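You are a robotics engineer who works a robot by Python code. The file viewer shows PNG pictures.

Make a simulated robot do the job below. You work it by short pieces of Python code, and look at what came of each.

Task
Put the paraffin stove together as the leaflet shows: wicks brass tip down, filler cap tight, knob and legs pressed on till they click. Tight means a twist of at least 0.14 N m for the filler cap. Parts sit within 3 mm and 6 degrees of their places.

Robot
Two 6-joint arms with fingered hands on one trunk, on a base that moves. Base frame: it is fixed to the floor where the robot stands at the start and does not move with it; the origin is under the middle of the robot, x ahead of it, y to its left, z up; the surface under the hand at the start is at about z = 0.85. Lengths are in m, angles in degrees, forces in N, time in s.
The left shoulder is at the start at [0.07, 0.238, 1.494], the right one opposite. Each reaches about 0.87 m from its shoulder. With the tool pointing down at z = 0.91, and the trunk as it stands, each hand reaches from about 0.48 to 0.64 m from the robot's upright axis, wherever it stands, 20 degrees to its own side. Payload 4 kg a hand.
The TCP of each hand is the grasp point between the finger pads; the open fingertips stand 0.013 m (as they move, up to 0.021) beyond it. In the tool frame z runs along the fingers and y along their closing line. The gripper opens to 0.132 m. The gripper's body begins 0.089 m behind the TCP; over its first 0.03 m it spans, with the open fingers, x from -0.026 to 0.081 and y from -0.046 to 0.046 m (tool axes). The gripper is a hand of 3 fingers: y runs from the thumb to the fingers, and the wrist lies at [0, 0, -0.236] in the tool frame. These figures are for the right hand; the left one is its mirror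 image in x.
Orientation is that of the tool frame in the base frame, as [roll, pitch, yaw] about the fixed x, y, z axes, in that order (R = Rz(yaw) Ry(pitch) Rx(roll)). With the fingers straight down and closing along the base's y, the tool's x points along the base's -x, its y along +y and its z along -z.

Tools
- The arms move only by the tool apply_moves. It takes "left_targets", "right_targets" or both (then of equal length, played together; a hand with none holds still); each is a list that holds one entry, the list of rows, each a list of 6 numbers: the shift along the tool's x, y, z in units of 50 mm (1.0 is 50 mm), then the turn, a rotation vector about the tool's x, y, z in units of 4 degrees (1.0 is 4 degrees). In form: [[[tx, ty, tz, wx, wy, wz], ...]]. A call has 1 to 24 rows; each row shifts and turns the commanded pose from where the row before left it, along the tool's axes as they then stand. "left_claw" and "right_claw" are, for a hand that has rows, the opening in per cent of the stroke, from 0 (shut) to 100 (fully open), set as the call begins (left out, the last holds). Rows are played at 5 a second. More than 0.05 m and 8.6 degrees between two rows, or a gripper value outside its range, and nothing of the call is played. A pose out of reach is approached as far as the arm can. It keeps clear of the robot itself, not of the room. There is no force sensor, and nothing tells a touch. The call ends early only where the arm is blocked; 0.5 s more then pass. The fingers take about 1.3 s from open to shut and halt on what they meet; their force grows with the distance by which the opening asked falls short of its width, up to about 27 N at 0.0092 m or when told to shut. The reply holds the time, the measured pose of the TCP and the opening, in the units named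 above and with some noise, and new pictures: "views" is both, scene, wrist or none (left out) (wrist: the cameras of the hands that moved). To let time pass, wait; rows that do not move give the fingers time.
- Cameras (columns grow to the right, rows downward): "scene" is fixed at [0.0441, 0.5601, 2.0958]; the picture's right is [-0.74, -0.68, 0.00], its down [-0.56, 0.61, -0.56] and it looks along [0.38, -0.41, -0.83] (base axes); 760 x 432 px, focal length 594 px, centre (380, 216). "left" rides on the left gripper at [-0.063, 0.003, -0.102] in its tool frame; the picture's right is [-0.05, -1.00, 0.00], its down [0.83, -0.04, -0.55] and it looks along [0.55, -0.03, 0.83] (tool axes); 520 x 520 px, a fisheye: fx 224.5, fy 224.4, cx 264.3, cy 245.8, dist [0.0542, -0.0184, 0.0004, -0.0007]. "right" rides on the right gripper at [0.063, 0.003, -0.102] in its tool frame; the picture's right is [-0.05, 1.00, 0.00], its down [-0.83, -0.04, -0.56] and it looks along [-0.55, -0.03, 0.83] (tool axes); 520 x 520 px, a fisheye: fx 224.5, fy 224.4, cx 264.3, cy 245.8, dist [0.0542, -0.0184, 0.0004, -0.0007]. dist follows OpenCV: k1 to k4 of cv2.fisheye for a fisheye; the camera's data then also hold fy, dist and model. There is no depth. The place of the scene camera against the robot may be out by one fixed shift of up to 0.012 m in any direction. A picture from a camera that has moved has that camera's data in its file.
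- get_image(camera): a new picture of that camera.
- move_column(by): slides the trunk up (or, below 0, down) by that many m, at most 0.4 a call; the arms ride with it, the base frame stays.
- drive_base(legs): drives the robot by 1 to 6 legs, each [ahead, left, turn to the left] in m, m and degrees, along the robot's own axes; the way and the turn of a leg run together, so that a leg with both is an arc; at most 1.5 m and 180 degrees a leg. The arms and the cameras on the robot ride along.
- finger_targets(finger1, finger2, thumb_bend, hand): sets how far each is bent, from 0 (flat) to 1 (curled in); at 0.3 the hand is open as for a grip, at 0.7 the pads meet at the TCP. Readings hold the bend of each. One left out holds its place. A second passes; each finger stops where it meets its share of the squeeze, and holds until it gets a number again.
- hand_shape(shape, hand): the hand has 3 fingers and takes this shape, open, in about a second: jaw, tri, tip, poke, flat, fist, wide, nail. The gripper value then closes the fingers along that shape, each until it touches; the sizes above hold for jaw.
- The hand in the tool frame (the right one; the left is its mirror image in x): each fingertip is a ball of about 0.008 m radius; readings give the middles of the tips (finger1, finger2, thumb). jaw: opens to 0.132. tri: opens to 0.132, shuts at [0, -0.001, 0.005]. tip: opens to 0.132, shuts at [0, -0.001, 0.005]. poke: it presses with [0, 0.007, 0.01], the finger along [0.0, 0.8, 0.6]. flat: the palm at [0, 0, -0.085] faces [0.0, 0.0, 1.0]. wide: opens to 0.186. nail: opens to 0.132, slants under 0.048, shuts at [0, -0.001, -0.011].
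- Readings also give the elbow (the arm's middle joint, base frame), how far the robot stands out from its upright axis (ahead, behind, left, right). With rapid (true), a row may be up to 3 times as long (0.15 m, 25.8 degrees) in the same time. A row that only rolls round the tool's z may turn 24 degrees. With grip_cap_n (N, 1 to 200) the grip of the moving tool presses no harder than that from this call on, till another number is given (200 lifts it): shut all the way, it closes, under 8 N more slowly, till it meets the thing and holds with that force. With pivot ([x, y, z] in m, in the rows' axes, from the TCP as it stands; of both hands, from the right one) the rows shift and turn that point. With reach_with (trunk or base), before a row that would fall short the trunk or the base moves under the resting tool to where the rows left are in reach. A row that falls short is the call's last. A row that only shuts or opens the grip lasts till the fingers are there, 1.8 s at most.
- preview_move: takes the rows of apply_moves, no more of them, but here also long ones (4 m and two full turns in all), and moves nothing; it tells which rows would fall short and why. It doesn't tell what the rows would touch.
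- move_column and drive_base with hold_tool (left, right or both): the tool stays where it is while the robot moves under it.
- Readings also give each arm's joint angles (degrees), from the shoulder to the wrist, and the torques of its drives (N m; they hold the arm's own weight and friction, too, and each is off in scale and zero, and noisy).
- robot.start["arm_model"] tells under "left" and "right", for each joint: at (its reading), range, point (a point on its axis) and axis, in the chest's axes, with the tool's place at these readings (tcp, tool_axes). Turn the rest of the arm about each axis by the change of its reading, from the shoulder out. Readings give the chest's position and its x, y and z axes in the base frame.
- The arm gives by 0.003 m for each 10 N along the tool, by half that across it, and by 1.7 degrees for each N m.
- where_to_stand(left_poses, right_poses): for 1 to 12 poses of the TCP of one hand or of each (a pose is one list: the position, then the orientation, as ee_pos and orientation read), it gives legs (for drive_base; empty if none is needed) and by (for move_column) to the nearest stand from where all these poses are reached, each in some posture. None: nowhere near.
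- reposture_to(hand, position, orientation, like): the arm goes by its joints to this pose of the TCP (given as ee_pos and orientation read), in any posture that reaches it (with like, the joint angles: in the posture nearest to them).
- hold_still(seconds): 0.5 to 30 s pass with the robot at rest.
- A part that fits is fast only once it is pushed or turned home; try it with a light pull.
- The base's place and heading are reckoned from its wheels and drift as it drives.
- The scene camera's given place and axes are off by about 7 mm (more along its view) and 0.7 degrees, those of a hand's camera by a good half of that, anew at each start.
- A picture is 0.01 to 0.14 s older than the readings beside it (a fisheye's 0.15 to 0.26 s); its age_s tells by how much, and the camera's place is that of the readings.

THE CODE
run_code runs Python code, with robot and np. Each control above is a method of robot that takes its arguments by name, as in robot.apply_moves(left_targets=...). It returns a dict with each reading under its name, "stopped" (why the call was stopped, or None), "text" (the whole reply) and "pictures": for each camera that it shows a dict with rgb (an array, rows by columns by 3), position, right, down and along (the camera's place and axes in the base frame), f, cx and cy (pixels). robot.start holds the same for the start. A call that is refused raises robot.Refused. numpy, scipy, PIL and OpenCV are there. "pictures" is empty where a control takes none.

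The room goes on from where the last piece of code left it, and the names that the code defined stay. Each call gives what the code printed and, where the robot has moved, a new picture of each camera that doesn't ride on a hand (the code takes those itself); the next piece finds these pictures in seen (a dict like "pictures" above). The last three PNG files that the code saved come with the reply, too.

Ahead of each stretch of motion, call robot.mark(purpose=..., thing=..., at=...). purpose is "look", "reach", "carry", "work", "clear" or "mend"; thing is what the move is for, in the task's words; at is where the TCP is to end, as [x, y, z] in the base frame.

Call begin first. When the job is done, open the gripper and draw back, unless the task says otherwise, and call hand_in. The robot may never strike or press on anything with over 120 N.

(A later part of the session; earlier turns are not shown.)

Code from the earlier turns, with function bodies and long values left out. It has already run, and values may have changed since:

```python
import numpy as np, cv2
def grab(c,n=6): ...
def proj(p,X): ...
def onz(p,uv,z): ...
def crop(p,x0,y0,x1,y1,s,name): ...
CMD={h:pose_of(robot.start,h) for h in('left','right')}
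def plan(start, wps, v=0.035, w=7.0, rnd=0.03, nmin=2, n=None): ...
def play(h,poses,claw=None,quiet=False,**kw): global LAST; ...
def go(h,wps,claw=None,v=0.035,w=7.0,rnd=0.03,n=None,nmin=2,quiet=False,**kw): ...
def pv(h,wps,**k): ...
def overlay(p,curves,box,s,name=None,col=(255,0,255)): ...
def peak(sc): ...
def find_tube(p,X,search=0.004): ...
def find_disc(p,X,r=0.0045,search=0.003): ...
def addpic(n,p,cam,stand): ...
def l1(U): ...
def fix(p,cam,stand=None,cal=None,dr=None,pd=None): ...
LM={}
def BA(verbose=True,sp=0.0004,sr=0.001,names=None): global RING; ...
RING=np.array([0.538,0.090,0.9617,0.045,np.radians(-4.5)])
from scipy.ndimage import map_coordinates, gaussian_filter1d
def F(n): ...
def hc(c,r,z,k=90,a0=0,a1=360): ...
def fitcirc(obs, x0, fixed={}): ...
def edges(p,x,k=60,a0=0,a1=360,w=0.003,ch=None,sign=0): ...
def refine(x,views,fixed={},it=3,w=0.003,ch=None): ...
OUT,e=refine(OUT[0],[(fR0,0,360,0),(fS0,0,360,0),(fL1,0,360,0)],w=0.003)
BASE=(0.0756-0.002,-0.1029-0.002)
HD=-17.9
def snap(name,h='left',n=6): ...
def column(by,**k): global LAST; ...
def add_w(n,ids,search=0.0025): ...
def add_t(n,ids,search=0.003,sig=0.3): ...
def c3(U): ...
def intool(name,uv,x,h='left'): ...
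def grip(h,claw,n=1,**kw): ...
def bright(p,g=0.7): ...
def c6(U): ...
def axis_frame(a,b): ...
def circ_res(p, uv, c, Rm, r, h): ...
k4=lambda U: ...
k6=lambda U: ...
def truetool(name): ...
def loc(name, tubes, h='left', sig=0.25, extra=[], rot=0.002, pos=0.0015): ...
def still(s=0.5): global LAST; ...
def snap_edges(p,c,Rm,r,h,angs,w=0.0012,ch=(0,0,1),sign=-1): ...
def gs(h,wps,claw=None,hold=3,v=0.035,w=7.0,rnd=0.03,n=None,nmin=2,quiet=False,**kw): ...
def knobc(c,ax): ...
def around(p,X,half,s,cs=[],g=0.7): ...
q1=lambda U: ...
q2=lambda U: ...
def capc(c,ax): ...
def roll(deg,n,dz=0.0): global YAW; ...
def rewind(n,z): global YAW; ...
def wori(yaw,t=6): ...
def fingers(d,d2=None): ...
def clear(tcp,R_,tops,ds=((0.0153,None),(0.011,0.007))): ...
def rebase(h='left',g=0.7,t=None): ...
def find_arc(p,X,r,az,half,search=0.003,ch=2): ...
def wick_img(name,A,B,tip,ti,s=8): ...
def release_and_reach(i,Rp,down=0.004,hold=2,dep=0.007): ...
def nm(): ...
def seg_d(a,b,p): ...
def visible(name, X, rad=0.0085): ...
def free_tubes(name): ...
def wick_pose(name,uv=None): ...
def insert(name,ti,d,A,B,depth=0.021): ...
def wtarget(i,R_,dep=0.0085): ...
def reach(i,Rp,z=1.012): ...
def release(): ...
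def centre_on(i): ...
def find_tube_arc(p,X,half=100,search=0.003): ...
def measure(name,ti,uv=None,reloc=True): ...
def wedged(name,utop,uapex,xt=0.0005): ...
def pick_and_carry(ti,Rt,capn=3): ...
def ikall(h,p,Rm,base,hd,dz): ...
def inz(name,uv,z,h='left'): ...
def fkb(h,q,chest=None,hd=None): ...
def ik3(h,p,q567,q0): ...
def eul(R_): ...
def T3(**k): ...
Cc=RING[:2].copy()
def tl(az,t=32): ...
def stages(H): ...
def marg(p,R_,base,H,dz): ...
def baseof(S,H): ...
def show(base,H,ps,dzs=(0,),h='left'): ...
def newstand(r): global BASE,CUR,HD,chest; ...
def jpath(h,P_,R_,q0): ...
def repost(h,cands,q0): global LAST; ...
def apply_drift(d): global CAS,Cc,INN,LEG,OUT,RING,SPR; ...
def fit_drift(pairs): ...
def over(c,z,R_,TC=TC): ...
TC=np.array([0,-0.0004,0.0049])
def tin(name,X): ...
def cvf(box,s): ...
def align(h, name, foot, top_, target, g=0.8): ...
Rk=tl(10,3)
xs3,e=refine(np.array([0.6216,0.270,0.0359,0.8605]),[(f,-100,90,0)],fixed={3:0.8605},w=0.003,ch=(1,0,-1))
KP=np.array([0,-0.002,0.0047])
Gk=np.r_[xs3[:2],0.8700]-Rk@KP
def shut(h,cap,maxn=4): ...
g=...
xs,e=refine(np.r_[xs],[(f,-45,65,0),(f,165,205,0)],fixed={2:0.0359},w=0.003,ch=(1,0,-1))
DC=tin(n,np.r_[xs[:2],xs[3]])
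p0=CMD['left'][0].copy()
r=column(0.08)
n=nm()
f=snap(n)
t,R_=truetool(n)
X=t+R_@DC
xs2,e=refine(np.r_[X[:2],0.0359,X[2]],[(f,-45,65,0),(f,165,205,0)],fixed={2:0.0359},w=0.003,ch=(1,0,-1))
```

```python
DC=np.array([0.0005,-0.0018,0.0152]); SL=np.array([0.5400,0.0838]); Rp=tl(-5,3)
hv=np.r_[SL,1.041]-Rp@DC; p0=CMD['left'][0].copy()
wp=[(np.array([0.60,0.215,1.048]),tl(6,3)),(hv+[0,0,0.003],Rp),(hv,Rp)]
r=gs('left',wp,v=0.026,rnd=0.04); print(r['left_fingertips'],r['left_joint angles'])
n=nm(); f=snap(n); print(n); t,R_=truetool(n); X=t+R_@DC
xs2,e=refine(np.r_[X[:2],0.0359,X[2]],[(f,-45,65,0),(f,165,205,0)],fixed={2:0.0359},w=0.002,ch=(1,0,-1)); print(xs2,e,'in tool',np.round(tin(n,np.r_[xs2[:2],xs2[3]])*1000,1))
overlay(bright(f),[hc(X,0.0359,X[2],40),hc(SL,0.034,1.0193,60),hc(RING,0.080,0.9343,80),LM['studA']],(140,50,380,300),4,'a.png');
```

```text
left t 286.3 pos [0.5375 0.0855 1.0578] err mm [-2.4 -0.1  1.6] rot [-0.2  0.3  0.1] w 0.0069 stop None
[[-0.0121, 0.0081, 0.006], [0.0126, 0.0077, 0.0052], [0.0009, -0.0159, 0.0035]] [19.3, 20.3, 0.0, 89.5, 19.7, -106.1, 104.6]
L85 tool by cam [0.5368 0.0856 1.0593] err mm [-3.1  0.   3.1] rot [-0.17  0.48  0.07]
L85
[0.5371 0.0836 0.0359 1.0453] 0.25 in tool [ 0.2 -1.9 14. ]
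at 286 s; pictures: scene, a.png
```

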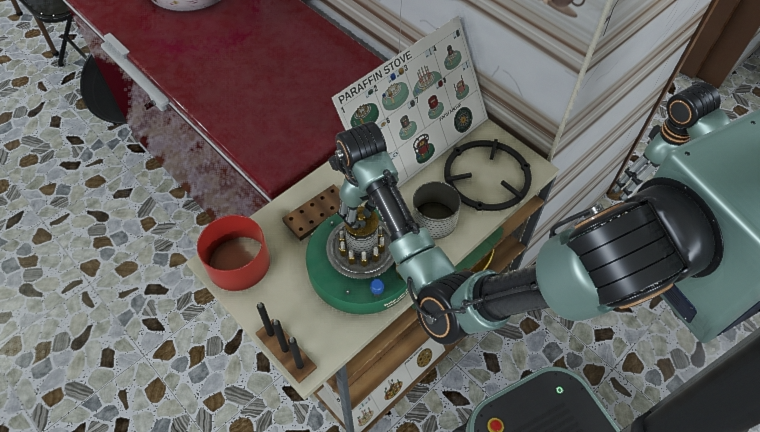

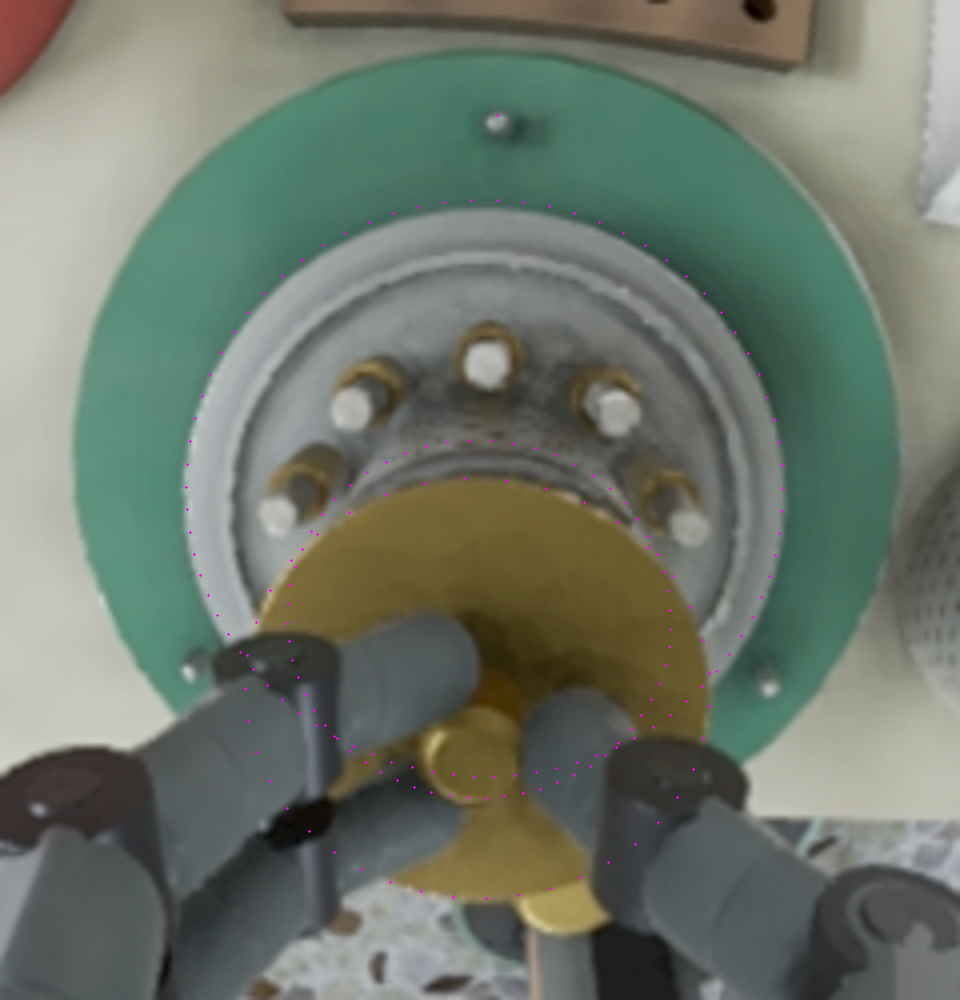

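```python
cv=cvf((140,50),4)
st_=np.array([onz(f,cv(u_),0.915) for u_ in ((498,123),(192,671),(768,683))]); print('studs',np.round((st_-[LM['stud'+k] for k in 'ABC'])*1000,1),st_.mean(0))
xf,e=refine(np.r_[Cc,0.080,0.9343],[(f,-110,100,0)],fixed={3:0.9343},w=0.003,ch=(1,-1,0)); print('flange',xf,e)
xf,e=refine(np.r_[Cc,0.080,0.9343],[(f,-110,100,0)],fixed={3:0.9343,2:0.080},w=0.003,ch=(1,-1,0)); print('flange',xf,e)
for i in (0,1,9,2,8): X_,s=find_tube_arc(f,LM['T%d'%i]); print(i,np.round((X_-LM['T%d'%i])*1000,1),round(s))
for k in ('L76','L77'): print(k,refine(np.r_[Cc,0.080,0.9343],[(F(k),-60,50,0),(F(k),130,220,0)],fixed={3:0.9343},w=0.003,ch=(1,-1,0)))
overlay(bright(f),[hc(SL,0.034,1.0193,60),hc(SL,0.0312,1.0193,60)],(210,145,310,205),12,'a.png');
```

```text
studs [[-2.4 -0.1  1.2]
 [-3.2  0.3 -0.1]
 [-1.4 -0.3  0.3]] [0.5383 0.0843 0.915 ]
flange [0.5378 0.0844 0.081  0.9343] 0.24
flange [0.539  0.0841 0.08   0.9343] 0.6
0 [-2.1 -0.1  0. ] 18
1 [-2.4 -0.3  0. ] 21
9 [-1.9  0.1  0. ] 15
2 [-2.5  0.1  0. ] 18
8 [-2.2  0.   0. ] 13
L76 (array([0.5403, 0.0852, 0.0801, 0.9343]), 0.22)
L77 (array([0.5402, 0.0852, 0.0801, 0.9343]), 0.22)
at 286 s; pictures: a.png
```

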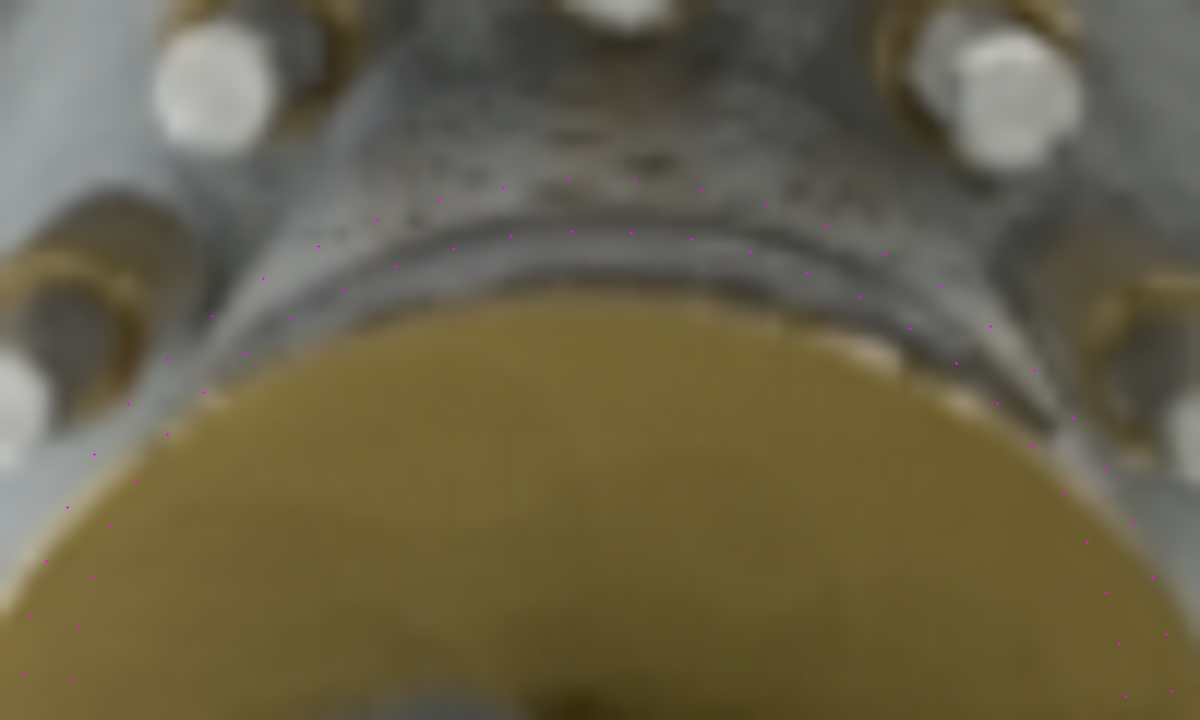

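```python
rebase(g=0.8,t=truetool('L85')[0]); p0=CMD['left'][0].copy(); Rc_=CMD['left'][1]
dd=np.array([0.0009,-0.0003,1.0223-1.0446])
r=play('left',[(p0+np.r_[dd[:2],z],Rc_) for z in (-0.004,-0.010,-0.015,-0.019,dd[2],dd[2]-0.001,dd[2]-0.001,dd[2]-0.001)]); print(r['left_fingertips'],r['left_joint torques'])
n=nm(); f=snap(n); print(n); t,R_=truetool(n); X=t+R_@DC
xs2,e=refine(np.r_[X[:2],0.0359,X[2]],[(f,-45,65,0),(f,165,205,0)],fixed={2:0.0359},w=0.002,ch=(1,0,-1)); print(xs2,e,'in tool',np.round(tin(n,np.r_[xs2[:2],xs2[3]])*1000,1))
for i in (0,1,9): X_,s=find_tube_arc(f,LM['T%d'%i]); print(i,np.round((X_-LM['T%d'%i])*1000,1),round(s))
overlay(bright(f),[hc(X,0.0359,X[2],40),hc(RING,0.080,0.9343,80)],(140,50,380,300),4,'a.png');
s_=grab('scene',6); crop(s_,320,190,410,280,10,'b.png')
```

```text
left t 288.0 pos [0.5406 0.086  1.0369] err mm [2.3 0.7 1.5] rot [-0.  -0.   0.1] w 0.0073 stop None
[[-0.0121, 0.0081, 0.006], [0.012, 0.0078, 0.0038], [0.0009, -0.0159, 0.0035]] [9.22, 3.26, -0.01, 3.45, 0.07, 0.02, 0.02]
L86 tool by cam [0.5401 0.0856 1.0371] err mm [1.8 0.3 1.6] rot [ 0.06 -0.   -0.06]
L86
[0.5402 0.0842 0.0359 1.0226] 0.26 in tool [ 0.5 -1.4 14.5]
0 [-0.5 -0.6  0. ] 23
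1 [-0.6 -0.8  0. ] 20
9 [-0.5  0.3  0. ] 22
at 288 s; pictures: scene, a.png, b.png
```

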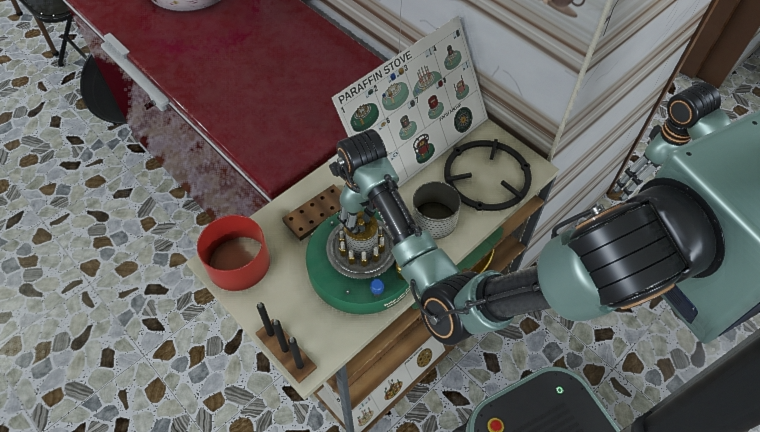

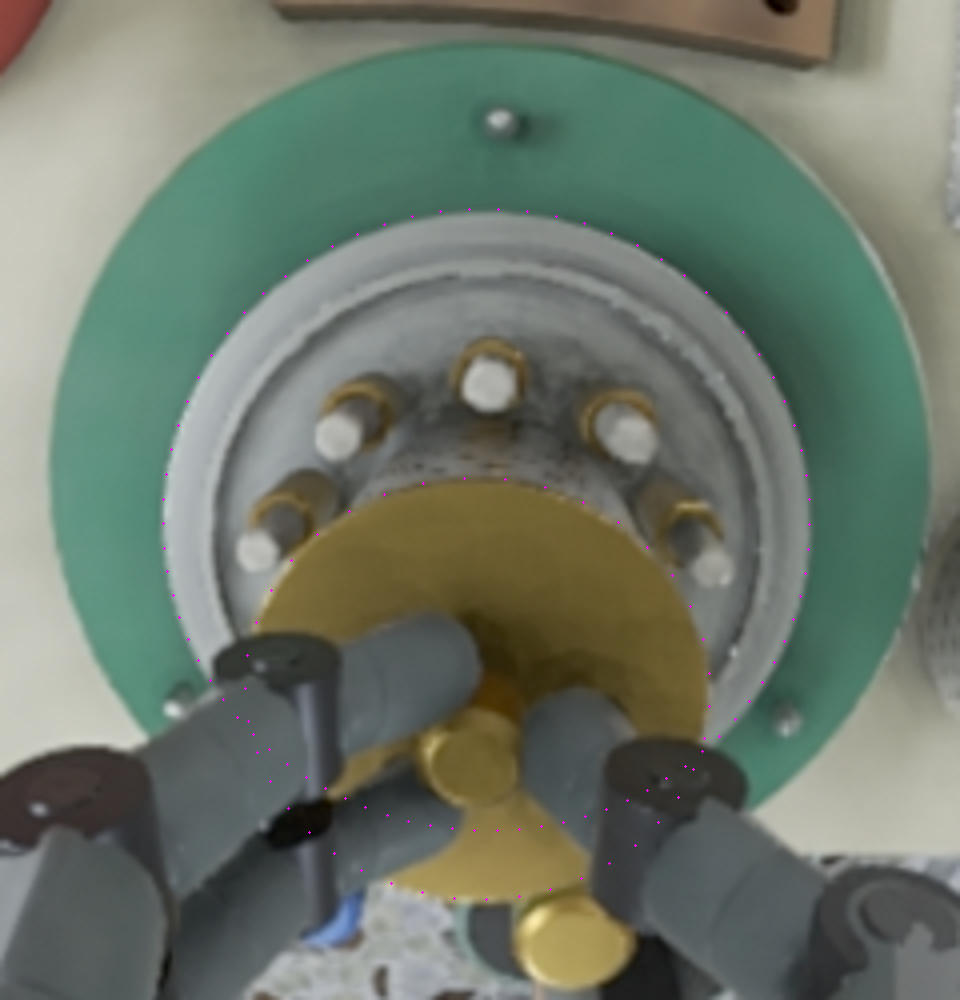

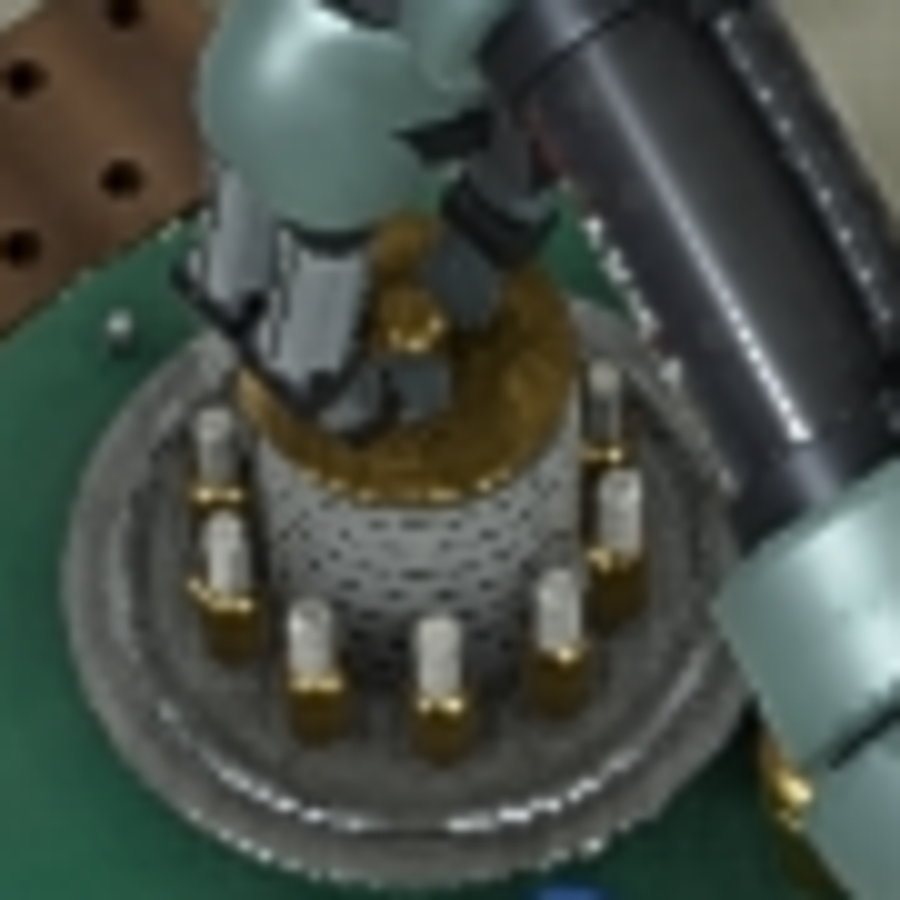

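```python
p0=CMD['left'][0].copy(); Rc_=CMD['left'][1]
robot.mark(purpose='clear',thing='flame spreader',at=(p0+[0,0,0.025]).tolist())
r=play('left',[(p0+[0,0,z],Rc_) for z in (0.0003,0.001,0.004,0.012,0.022,0.027)],claw=100); print(r['left_fingertips'])
n=nm(); f=snap(n); print(n)
xs2,e=refine(np.r_[0.540,0.084,0.0359,1.0226],[(f,0,360,0)],fixed={2:0.0359},w=0.003,ch=(1,0,-1)); print(xs2,e)
for i in (0,1,9): X_,s=find_tube_arc(f,LM['T%d'%i]); print(i,np.round((X_-LM['T%d'%i])*1000,1),round(s))
overlay(bright(f),[hc(xs2,0.0359,xs2[3],40),hc(RING,0.080,0.9343,80)],(140,50,380,300),4,'a.png');
print(OUT)
for az in (-45,-60,-75):
    Ro=tl(az); Go=over(OUT,0.925,Ro,TC); show(BASE,HD,[(Go,Ro),(Go+[0,0,0.1],Ro)])
    pv('left',[(np.array([0.52,-0.03,1.065]),tl(az/2,20)),(Go+[0,0,0.05],Ro),(Go,Ro)])
```

```text
left t 291.2 pos [0.5402 0.0867 1.0626] err mm [1.9 1.4 0.2] rot [-0.  -0.   0.1] w 0.1317 stop None
[[-0.012, 0.0747, 0.0056], [0.0121, 0.0735, 0.005], [0.0004, -0.0753, 0.0037]]
L87 tool by cam [0.5385 0.0876 1.0612] err mm [ 0.2  2.3 -1.2] rot [ 0.15  0.11 -0.03]
L87
[0.5387 0.0836 0.0359 1.0244] 0.28
0 [-1.1  0.9  0. ] 15
1 [-1.4  1.   0. ] 17
9 [-1.1  1.1  0. ] 15
[ 0.4987 -0.1267  0.0537  0.9355]
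[ 0.497 -0.125  0.925] [ 0.37 -0.37 -0.85]  | dz 0.00 m   17 [  5  -6  80  10 -57  60]
[ 0.497 -0.125  1.025] [ 0.37 -0.37 -0.85]  | dz 0.00 m   16 [  5  -7  99   7 -75  63]
every row is in reach
left fingertips at the last pose, as now bent (base frame): [[0.559, -0.08, 0.926], [0.545, -0.066, 0.914], [0.446, -0.178, 0.921]]
[ 0.498 -0.124  0.925] [ 0.26 -0.46 -0.85]  | dz 0.00 m   21 [  8  -2  77  21 -62  43]
[ 0.498 -0.124  1.025] [ 0.26 -0.46 -0.85]  | dz 0.00 m   21 [  8  -2  95  19 -79  50]
every row is in reach
left fingertips at the last pose, as now bent (base frame): [[0.569, -0.098, 0.926], [0.559, -0.08, 0.914], [0.435, -0.163, 0.921]]
[ 0.498 -0.124  0.925] [ 0.14 -0.51 -0.85]  | dz 0.00 m   24 [ 13   1  70  30 -67  27]
[ 0.498 -0.124  1.025] [ 0.14 -0.51 -0.85]  | dz 0.00 m   25 [ 12   2  90  28 -83  36]
every row is in reach
left fingertips at the last pose, as now bent (base frame): [[0.574, -0.116, 0.926], [0.569, -0.097, 0.913], [0.427, -0.144, 0.921]]
at 291 s; pictures: scene, a.png
```

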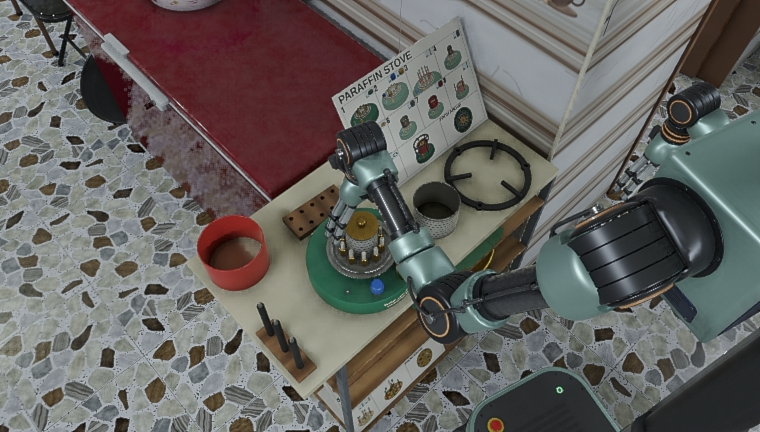

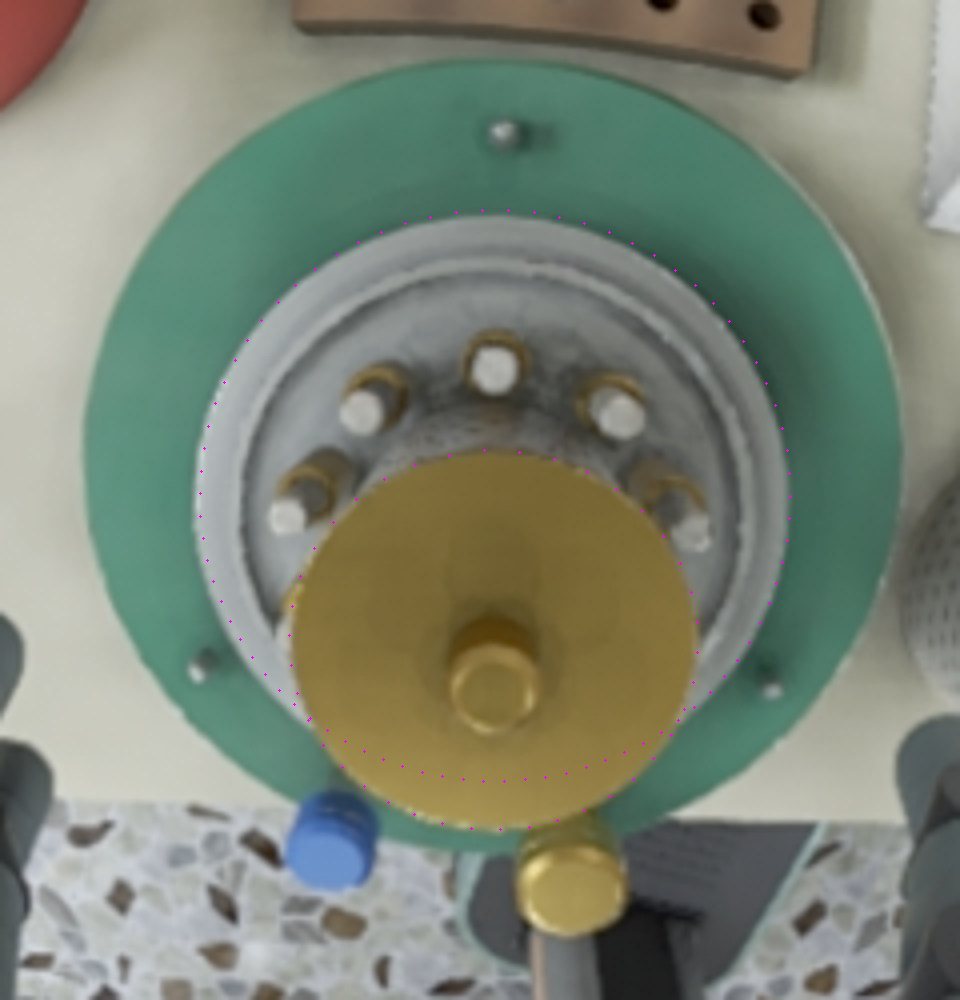

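```python
Ro=tl(-60); Go=over(OUT,0.925,Ro,TC)
robot.mark(purpose='reach',thing='outer sleeve',at=Go.tolist())
p0=CMD['left'][0].copy()
r=gs('left',[(np.array([0.525,0.0,1.074]),tl(-30,16)),(Go+[0.003,0.02,0.11],tl(-55,29)),(Go+[0,0,0.04],Ro)],v=0.032,rnd=0.04); print(r['left_fingertips'],r['left_joint angles'])
n=nm(); f=snap(n); print(n); t,R_=truetool(n)
x,e=refine(np.r_[OUT[:2],0.054,0.935],[(f,0,360,1)],fixed={3:0.935},w=0.004); print(x,e)
x2,e=refine(np.r_[OUT[:2],0.054,0.85],[(f,0,360,1)],fixed={3:0.85},w=0.005); print(x2,e)
cs=[hc(x,x[2],0.935,60),hc(x2,x2[2],0.85,40)]+[t+R_@np.array(a) for a in r['left_fingertips']]
overlay(bright(f),cs,(60,0,460,400),3,'a.png');
```

```text
left t 295.1 pos [ 0.498  -0.1236  0.963 ] err mm [ 0.3  0.6 -2. ] rot [0.1 0.2 0.2] w 0.1317 stop None
[[-0.012, 0.0747, 0.0056], [0.0121, 0.0735, 0.005], [0.0004, -0.0753, 0.0037]] [7.0, -0.7, 0.0, 85.9, 20.6, -68.8, 46.8]
L88 tool by cam [ 0.4981 -0.1235  0.9636] err mm [ 0.4  0.8 -1.4] rot [0.2  0.29 0.21]
L88
[ 0.4968 -0.1273  0.0536  0.935 ] 0.77
[ 0.4976 -0.1275  0.0537  0.85  ] 0.1
at 295 s; pictures: scene, a.png
```

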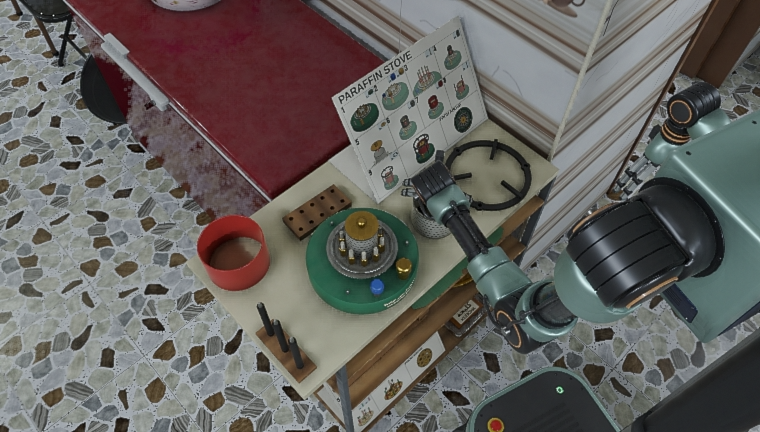

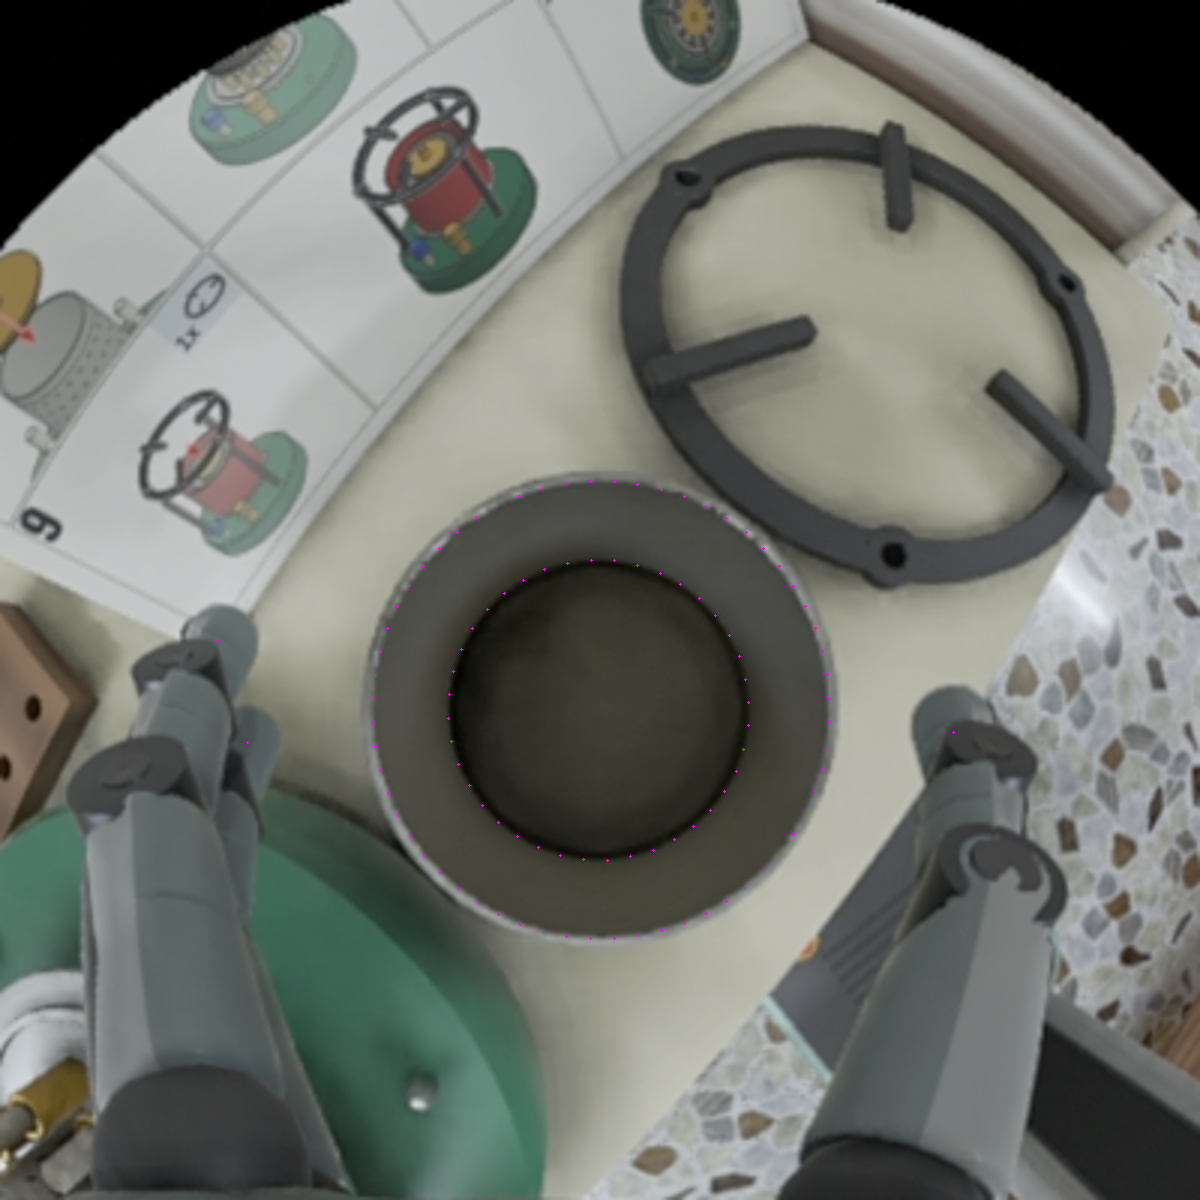

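```python
c=np.array([0.4974,-0.1274]); Go=over(c,0.925,Ro,TC)
rebase(g=0.8,t=truetool('L88')[0])
r=go('left',[(Go+[0,0,0.015],Ro),(Go,Ro)],v=0.018,rnd=0.005,quiet=True)
r,g=shut('left',9); print(r['left_fingertips'])
n=nm(); f=snap(n); print(n); t,R_=truetool(n)
x,e=refine(np.r_[c,0.0535,0.935],[(f,0,360,1)],fixed={3:0.935},w=0.0025); print(x,e)
x2,e=refine(np.r_[c,0.0535,0.85],[(f,0,360,1)],fixed={3:0.85},w=0.003); print(x2,e)
cs=[hc(x,x[2],0.935,60),hc(x2,x2[2],0.85,40)]+[t+R_@np.array(a) for a in r['left_fingertips']]
overlay(bright(f),cs,(110,90,410,390),4,'a.png');
```

```text
gap 0.1253 298.0
[[-0.0116, 0.0612, 0.0051], [0.0119, 0.0607, 0.0057], [-0.0008, -0.0643, 0.0043]]
L89 tool by cam [ 0.4979 -0.1256  0.9244] err mm [ 1.5 -0.6 -0.6] rot [0.13 0.26 0.25]
L89
[ 0.4969 -0.1281  0.0535  0.935 ] 0.32
[ 0.4976 -0.1283  0.0537  0.85  ] 0.09
at 298 s; pictures: scene, a.png
```

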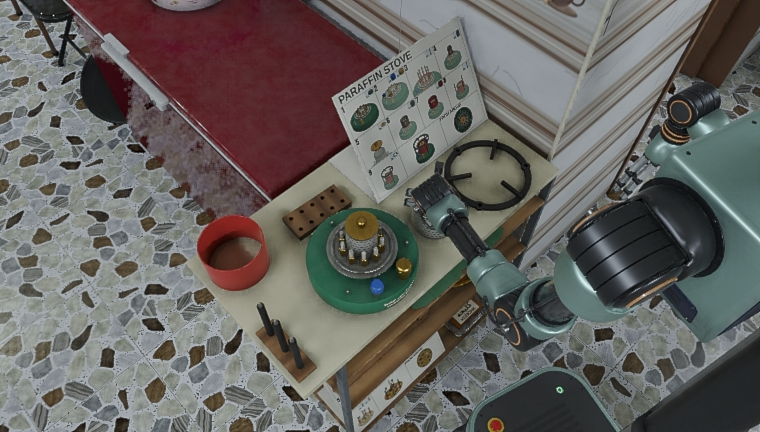

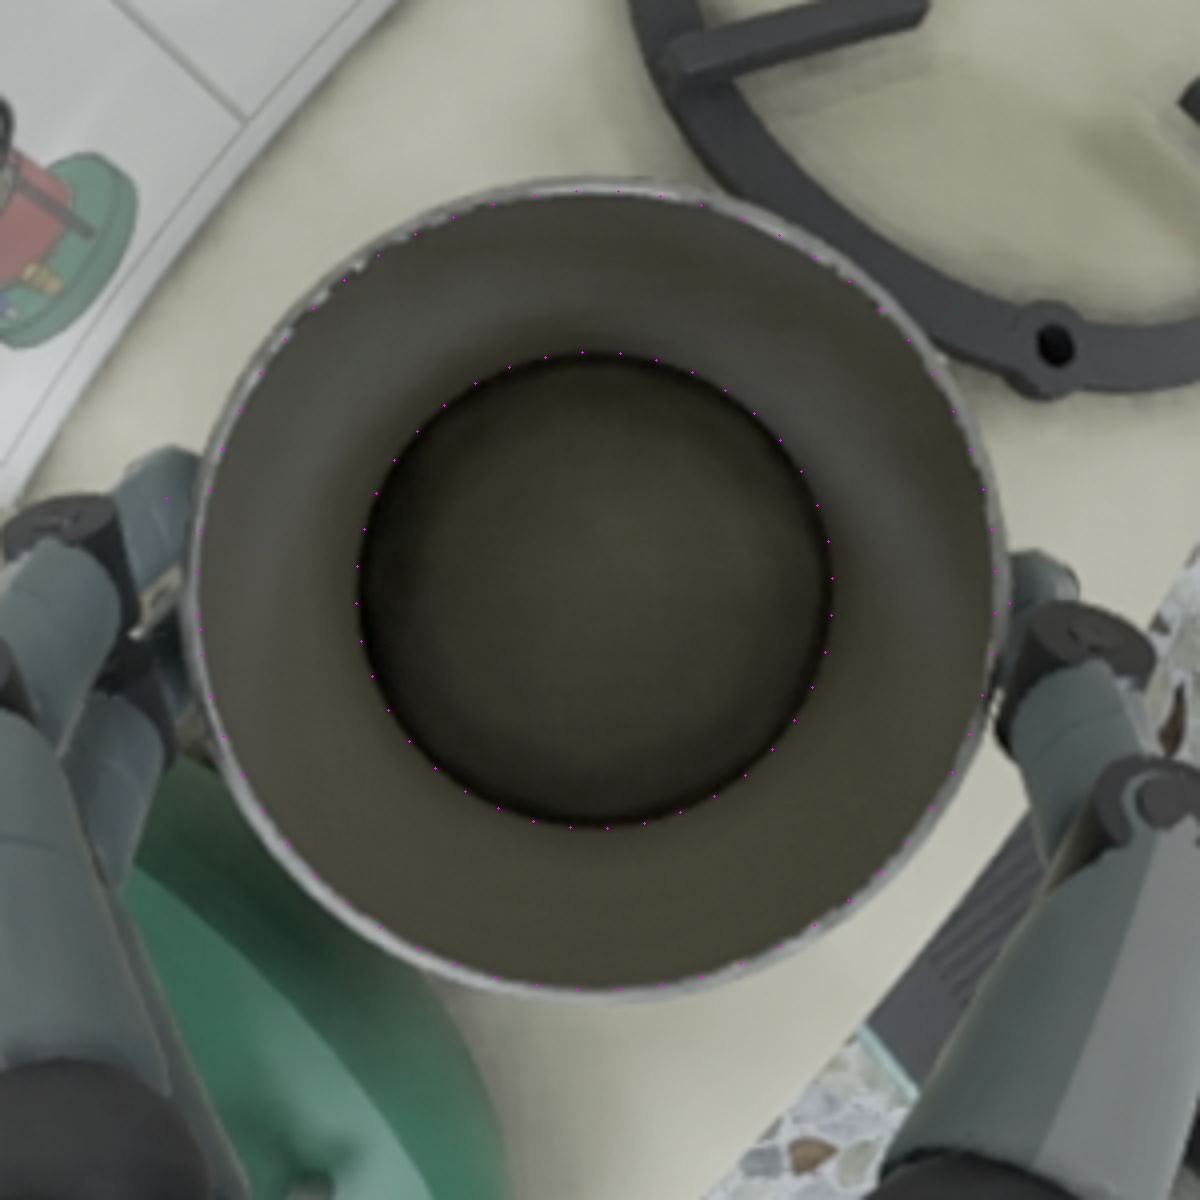

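```python
SB=tin(n,np.r_[0.4974,-0.1283,0.85]); ST=tin(n,np.r_[0.4972,-0.1282,0.935]); print(SB,ST)
Rp=tl(-22); hv=np.r_[Cc,0.993]-Rp@SB; print(hv)
robot.mark(purpose='carry',thing='outer sleeve',at=(hv-[0,0,0.059]).tolist())
p0=CMD['left'][0].copy(); zt=hv[2]+0.064
wp=[(p0+[0,0,0.085],Ro),(np.array([0.512,-0.05,zt]),tl(-42)),(np.r_[hv[:2],zt],Rp),(hv,Rp)]
ps=[(p0+[0,0,z],Ro) for z in (0.002,0.008)]; ps+=plan(ps[-1],wp,v=0.03,rnd=0.03); ps+=[ps[-1]]*3
for p,R_ in ps: 
    b=p+R_@SB; dist=np.linalg.norm(b[:2]-Cc); assert b[2]>1.045 or dist>0.115 or dist<0.008,(b,dist)
print(len(ps)); r=play('left',ps); print(r['left_fingertips'],r['left_joint angles'])
n=nm(); f=snap(n); print(n); t,R_=truetool(n)
B_=t+R_@SB; T_=t+R_@ST
cs=[hc(T_,0.0535,T_[2],60),hc(B_,0.0535,B_[2],60),hc(RING,0.0359,1.0226,40)]+[hc(LM['T%d'%i],0.007,RING[2],12) for i in range(10)]
overlay(bright(f),cs,(110,90,410,390),4,'a.png');
```

```text
[ 0.0374 -0.0016  0.0643] [-0.0072 -0.0019 -0.008 ]
[0.5391 0.0866 1.0674]
23
left t 303.0 pos [0.5413 0.0873 1.0682] err mm [2.2 0.7 0.8] rot [-0.   0.1 -0.3] w 0.1055 stop None
[[-0.0121, 0.0605, 0.006], [0.0112, 0.0604, 0.006], [0.0004, -0.0613, 0.0044]] [-3.6, 33.0, 0.0, 109.8, 29.0, -71.2, 98.9]
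L90 tool by cam [0.5416 0.088  1.0686] err mm [2.5 1.4 1.2] rot [ 0.08 -0.01 -0.21]
L90
at 303 s; pictures: scene, a.png
```

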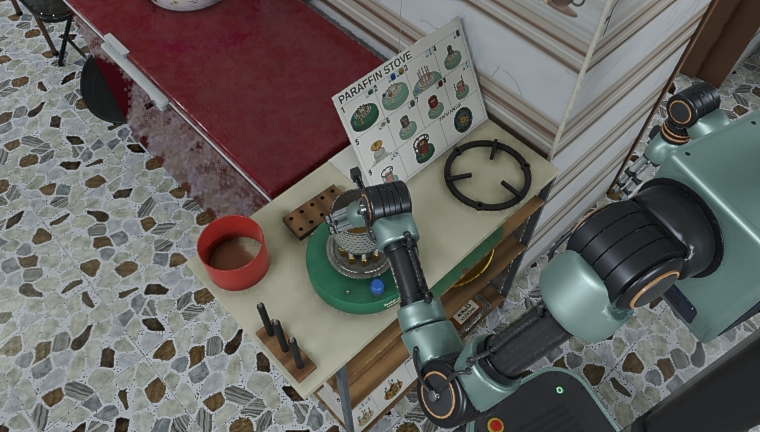

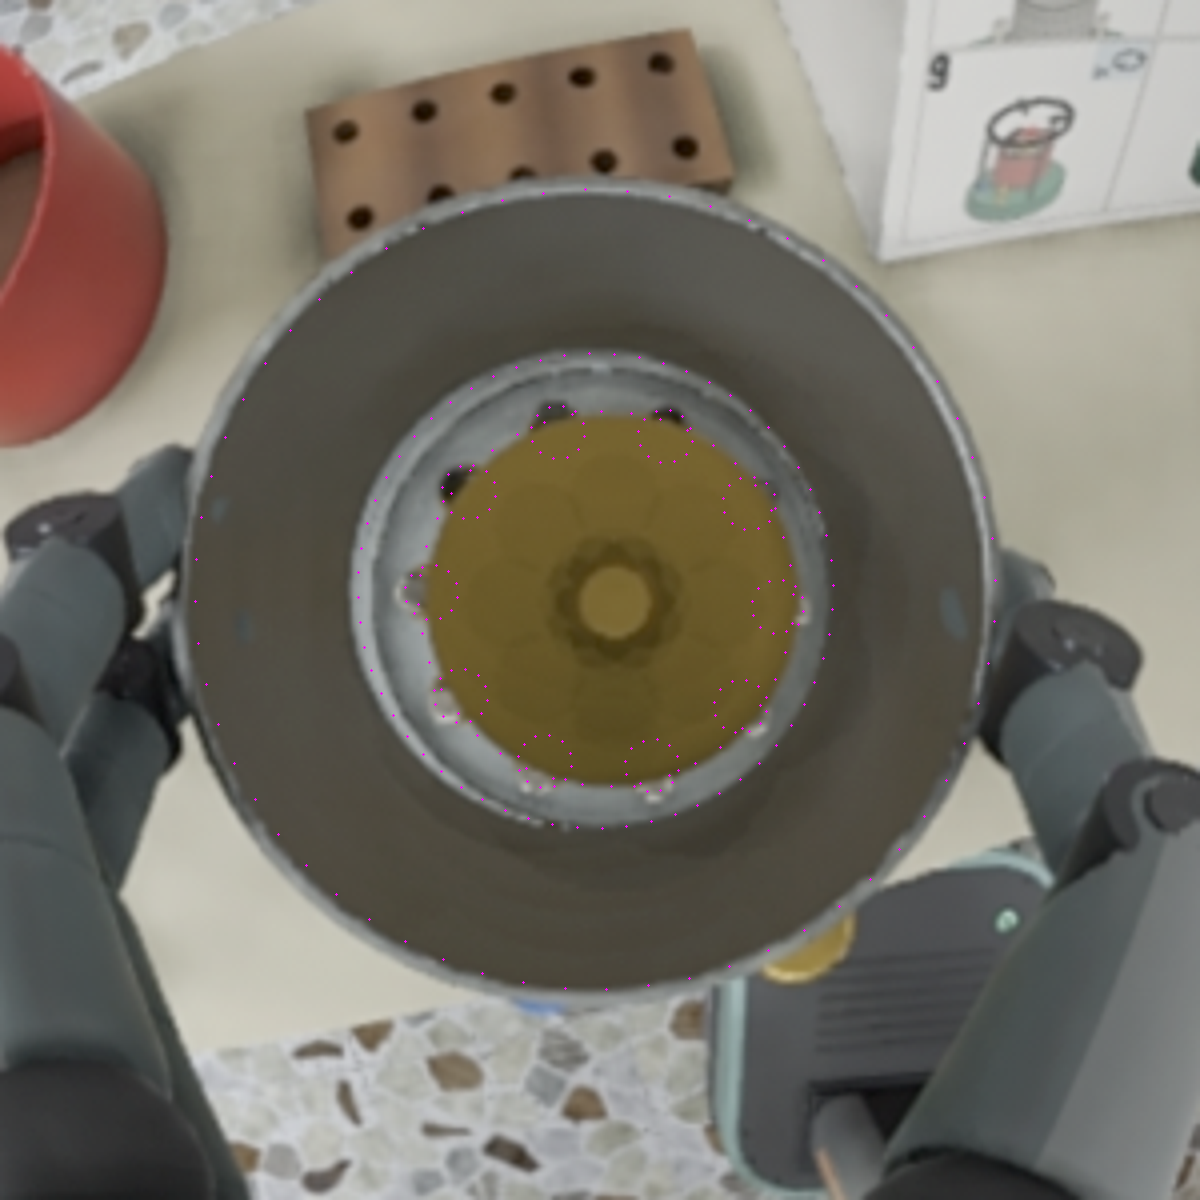

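```python
def sleeve_view(name,r_in,SB,ST):
    f=F(name); t,R_=truetool(name); B_=t+R_@SB; T_=t+R_@ST
    xd,e=refine(np.r_[Cc,0.0359,1.0226],[(f,0,360,-1)],fixed={3:1.0226},w=0.004,ch=(1,0,-1)); print('disc',xd,e)
    xt,e=refine(np.r_[T_[:2],r_in,T_[2]],[(f,0,360,1)],fixed={3:T_[2]},w=0.0025); print('top',xt,e)
    xl,e=refine(np.r_[B_[:2],r_in,B_[2]],[(f,0,360,-1)],fixed={3:B_[2]},w=0.002); print('foot',xl,e)
    return f,xd,xt,xl
f,xd,xt,xl=sleeve_view('L90',0.0535,SB,ST)
# the ridge's dark inner foot line, here and in an earlier clear view
def darkline(p,x,a0,a1,w=0.003,k=40):
    img=p['rgb'].astype(np.float32).mean(2); d=np.arange(-w,w+1e-9,0.0001); out=[]
    for a in np.radians(np.linspace(a0,a1,k)):
        uv=proj(p,np.stack([x[0]+(x[2]+d)*np.cos(a),x[1]+(x[2]+d)*np.sin(a),np.full(len(d),x[3])],1)); g=gaussian_filter1d(map_coordinates(img,[uv[:,1],uv[:,0]],order=3,prefilter=False),3); out.append(uv[np.argmin(g)])
    return np.array(out)
g=F('L77'); xr0,e=fitcirc([(g,np.vstack([darkline(g,np.r_[0.5402,0.0852,0.0665,0.936],-50,45),darkline(g,np.r_[0.5402,0.0852,0.0665,0.936],130,225)]))],np.r_[Cc,0.0665,0.936],{3:0.936}); print('ridge L77',xr0,e)
xr,e=fitcirc([(f,darkline(f,np.r_[Cc,xr0[2],0.936],-50,130))],np.r_[Cc,xr0[2],0.936],{3:0.936,2:xr0[2]}); print('ridge',xr,e)
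for i in (0,4,5,7,9): x,e=refine(np.r_[LM['W%d'%i][:2],0.0054,0.870],[(f,0,360,1)],fixed={3:0.870,2:0.0054},w=0.003); print(i,np.round((x[:2]-LM['W%d'%i][:2])*1000,1))
overlay(bright(f),[hc(xd,xd[2],xd[3],50),hc(xl,xl[2],xl[3],70),hc(xr,xr[2],xr[3],70)],(190,170,325,305),8,'a.png');
```

```text
disc [0.5402 0.0832 0.0357 1.0226] 0.18
top [0.5426 0.0872 0.0535 1.0792] 0.29
foot [0.5439 0.0868 0.054  0.9942] 0.34
ridge L77 [0.5403 0.0854 0.0655 0.936 ] 0.44
ridge [0.541  0.0844 0.0655 0.936 ] 0.59
0 [1.3 0.7]
4 [1.2 0.9]
5 [1.8 0.7]
7 [1.2 0.8]
9 [1.4 0.9]
at 303 s; pictures: a.png
```

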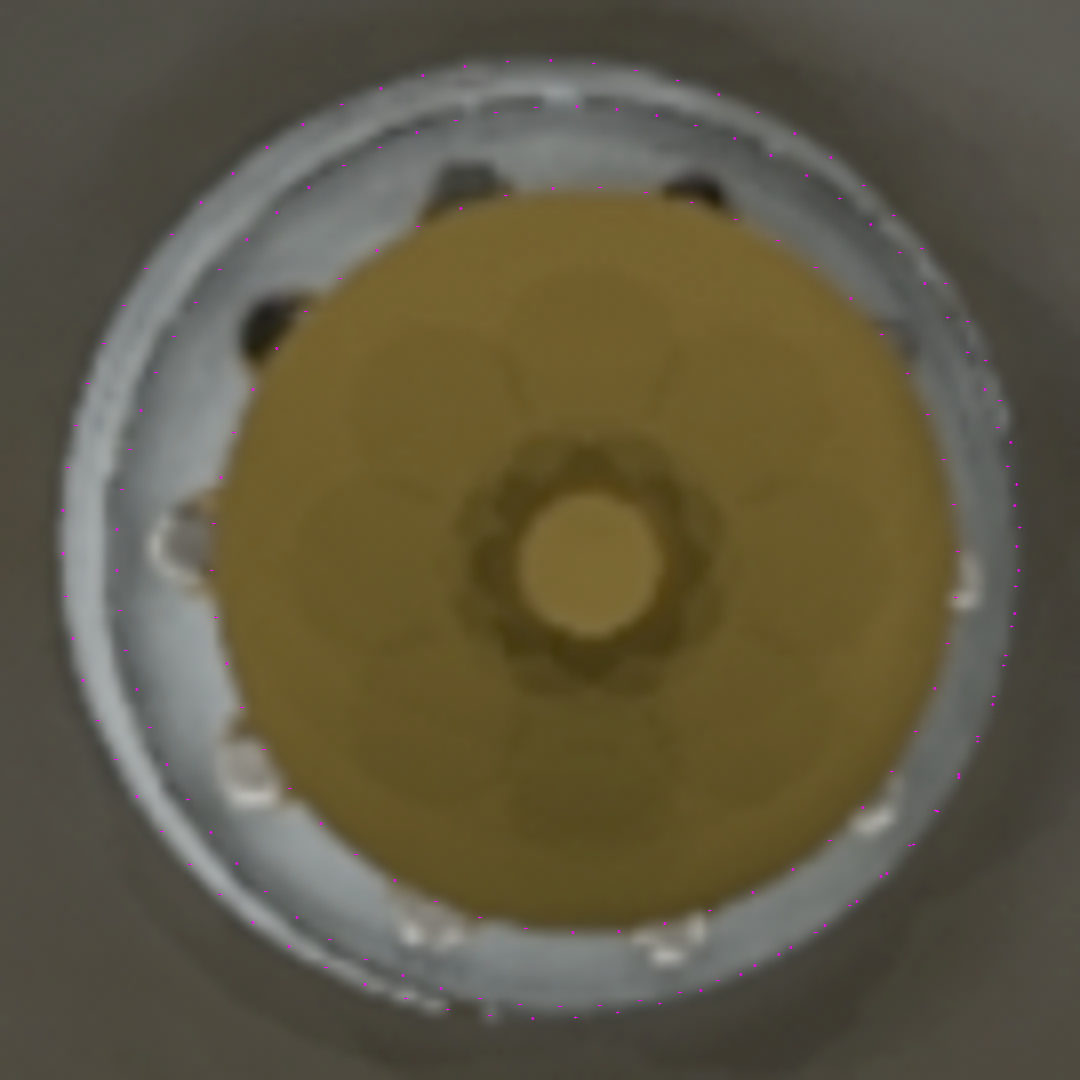

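```python
t,R_=truetool('L90'); foot=np.r_[xl[:2],xl[3]]; top_=np.r_[xt[:2],xt[3]]; SB=tin('L90',foot); ST=tin('L90',top_)
pS,RS=align('left','L90',foot,top_,np.array([0.5411,0.0845,0.9343])); print(pS)
r=gs('left',[(pS+[0,0,0.056],RS),(pS+[0,0,0.033],RS)],v=0.011,rnd=0.003,hold=3); print(r['left_fingertips'])
n=nm(); snap(n); print(n)
f,xd,xt,xl=sleeve_view(n,0.0535,SB,ST); print('foot - disc mm',np.round((xl-xd)[:2]*1000,1),'top-foot',np.round((xt-xl)[:2]*1000,1))
overlay(bright(f),[hc(xd,xd[2],xd[3],50),hc(xl,xl[2],xl[3],70)],(190,170,325,305),8,'a.png');
```

```text
[0.5392 0.0852 1.0085]
left t 304.8 pos [0.5375 0.0854 1.0392] err mm [-1.7  0.2 -2.3] rot [-0.2  0.  -0.1] w 0.1055 stop None
[[-0.0121, 0.0605, 0.006], [0.0112, 0.0604, 0.006], [0.0004, -0.0613, 0.0044]]
L91 tool by cam [0.5377 0.0849 1.0391] err mm [-1.5 -0.3 -2.4] rot [-0.08  0.14 -0.08]
L91
disc [0.5384 0.0832 0.0356 1.0226] 0.21
top [0.5384 0.084  0.0535 1.0497] 0.32
foot [0.5387 0.0835 0.0541 0.9647] 0.34
foot - disc mm [0.3 0.3] top-foot [-0.3  0.4]
at 305 s; pictures: scene, a.png
```

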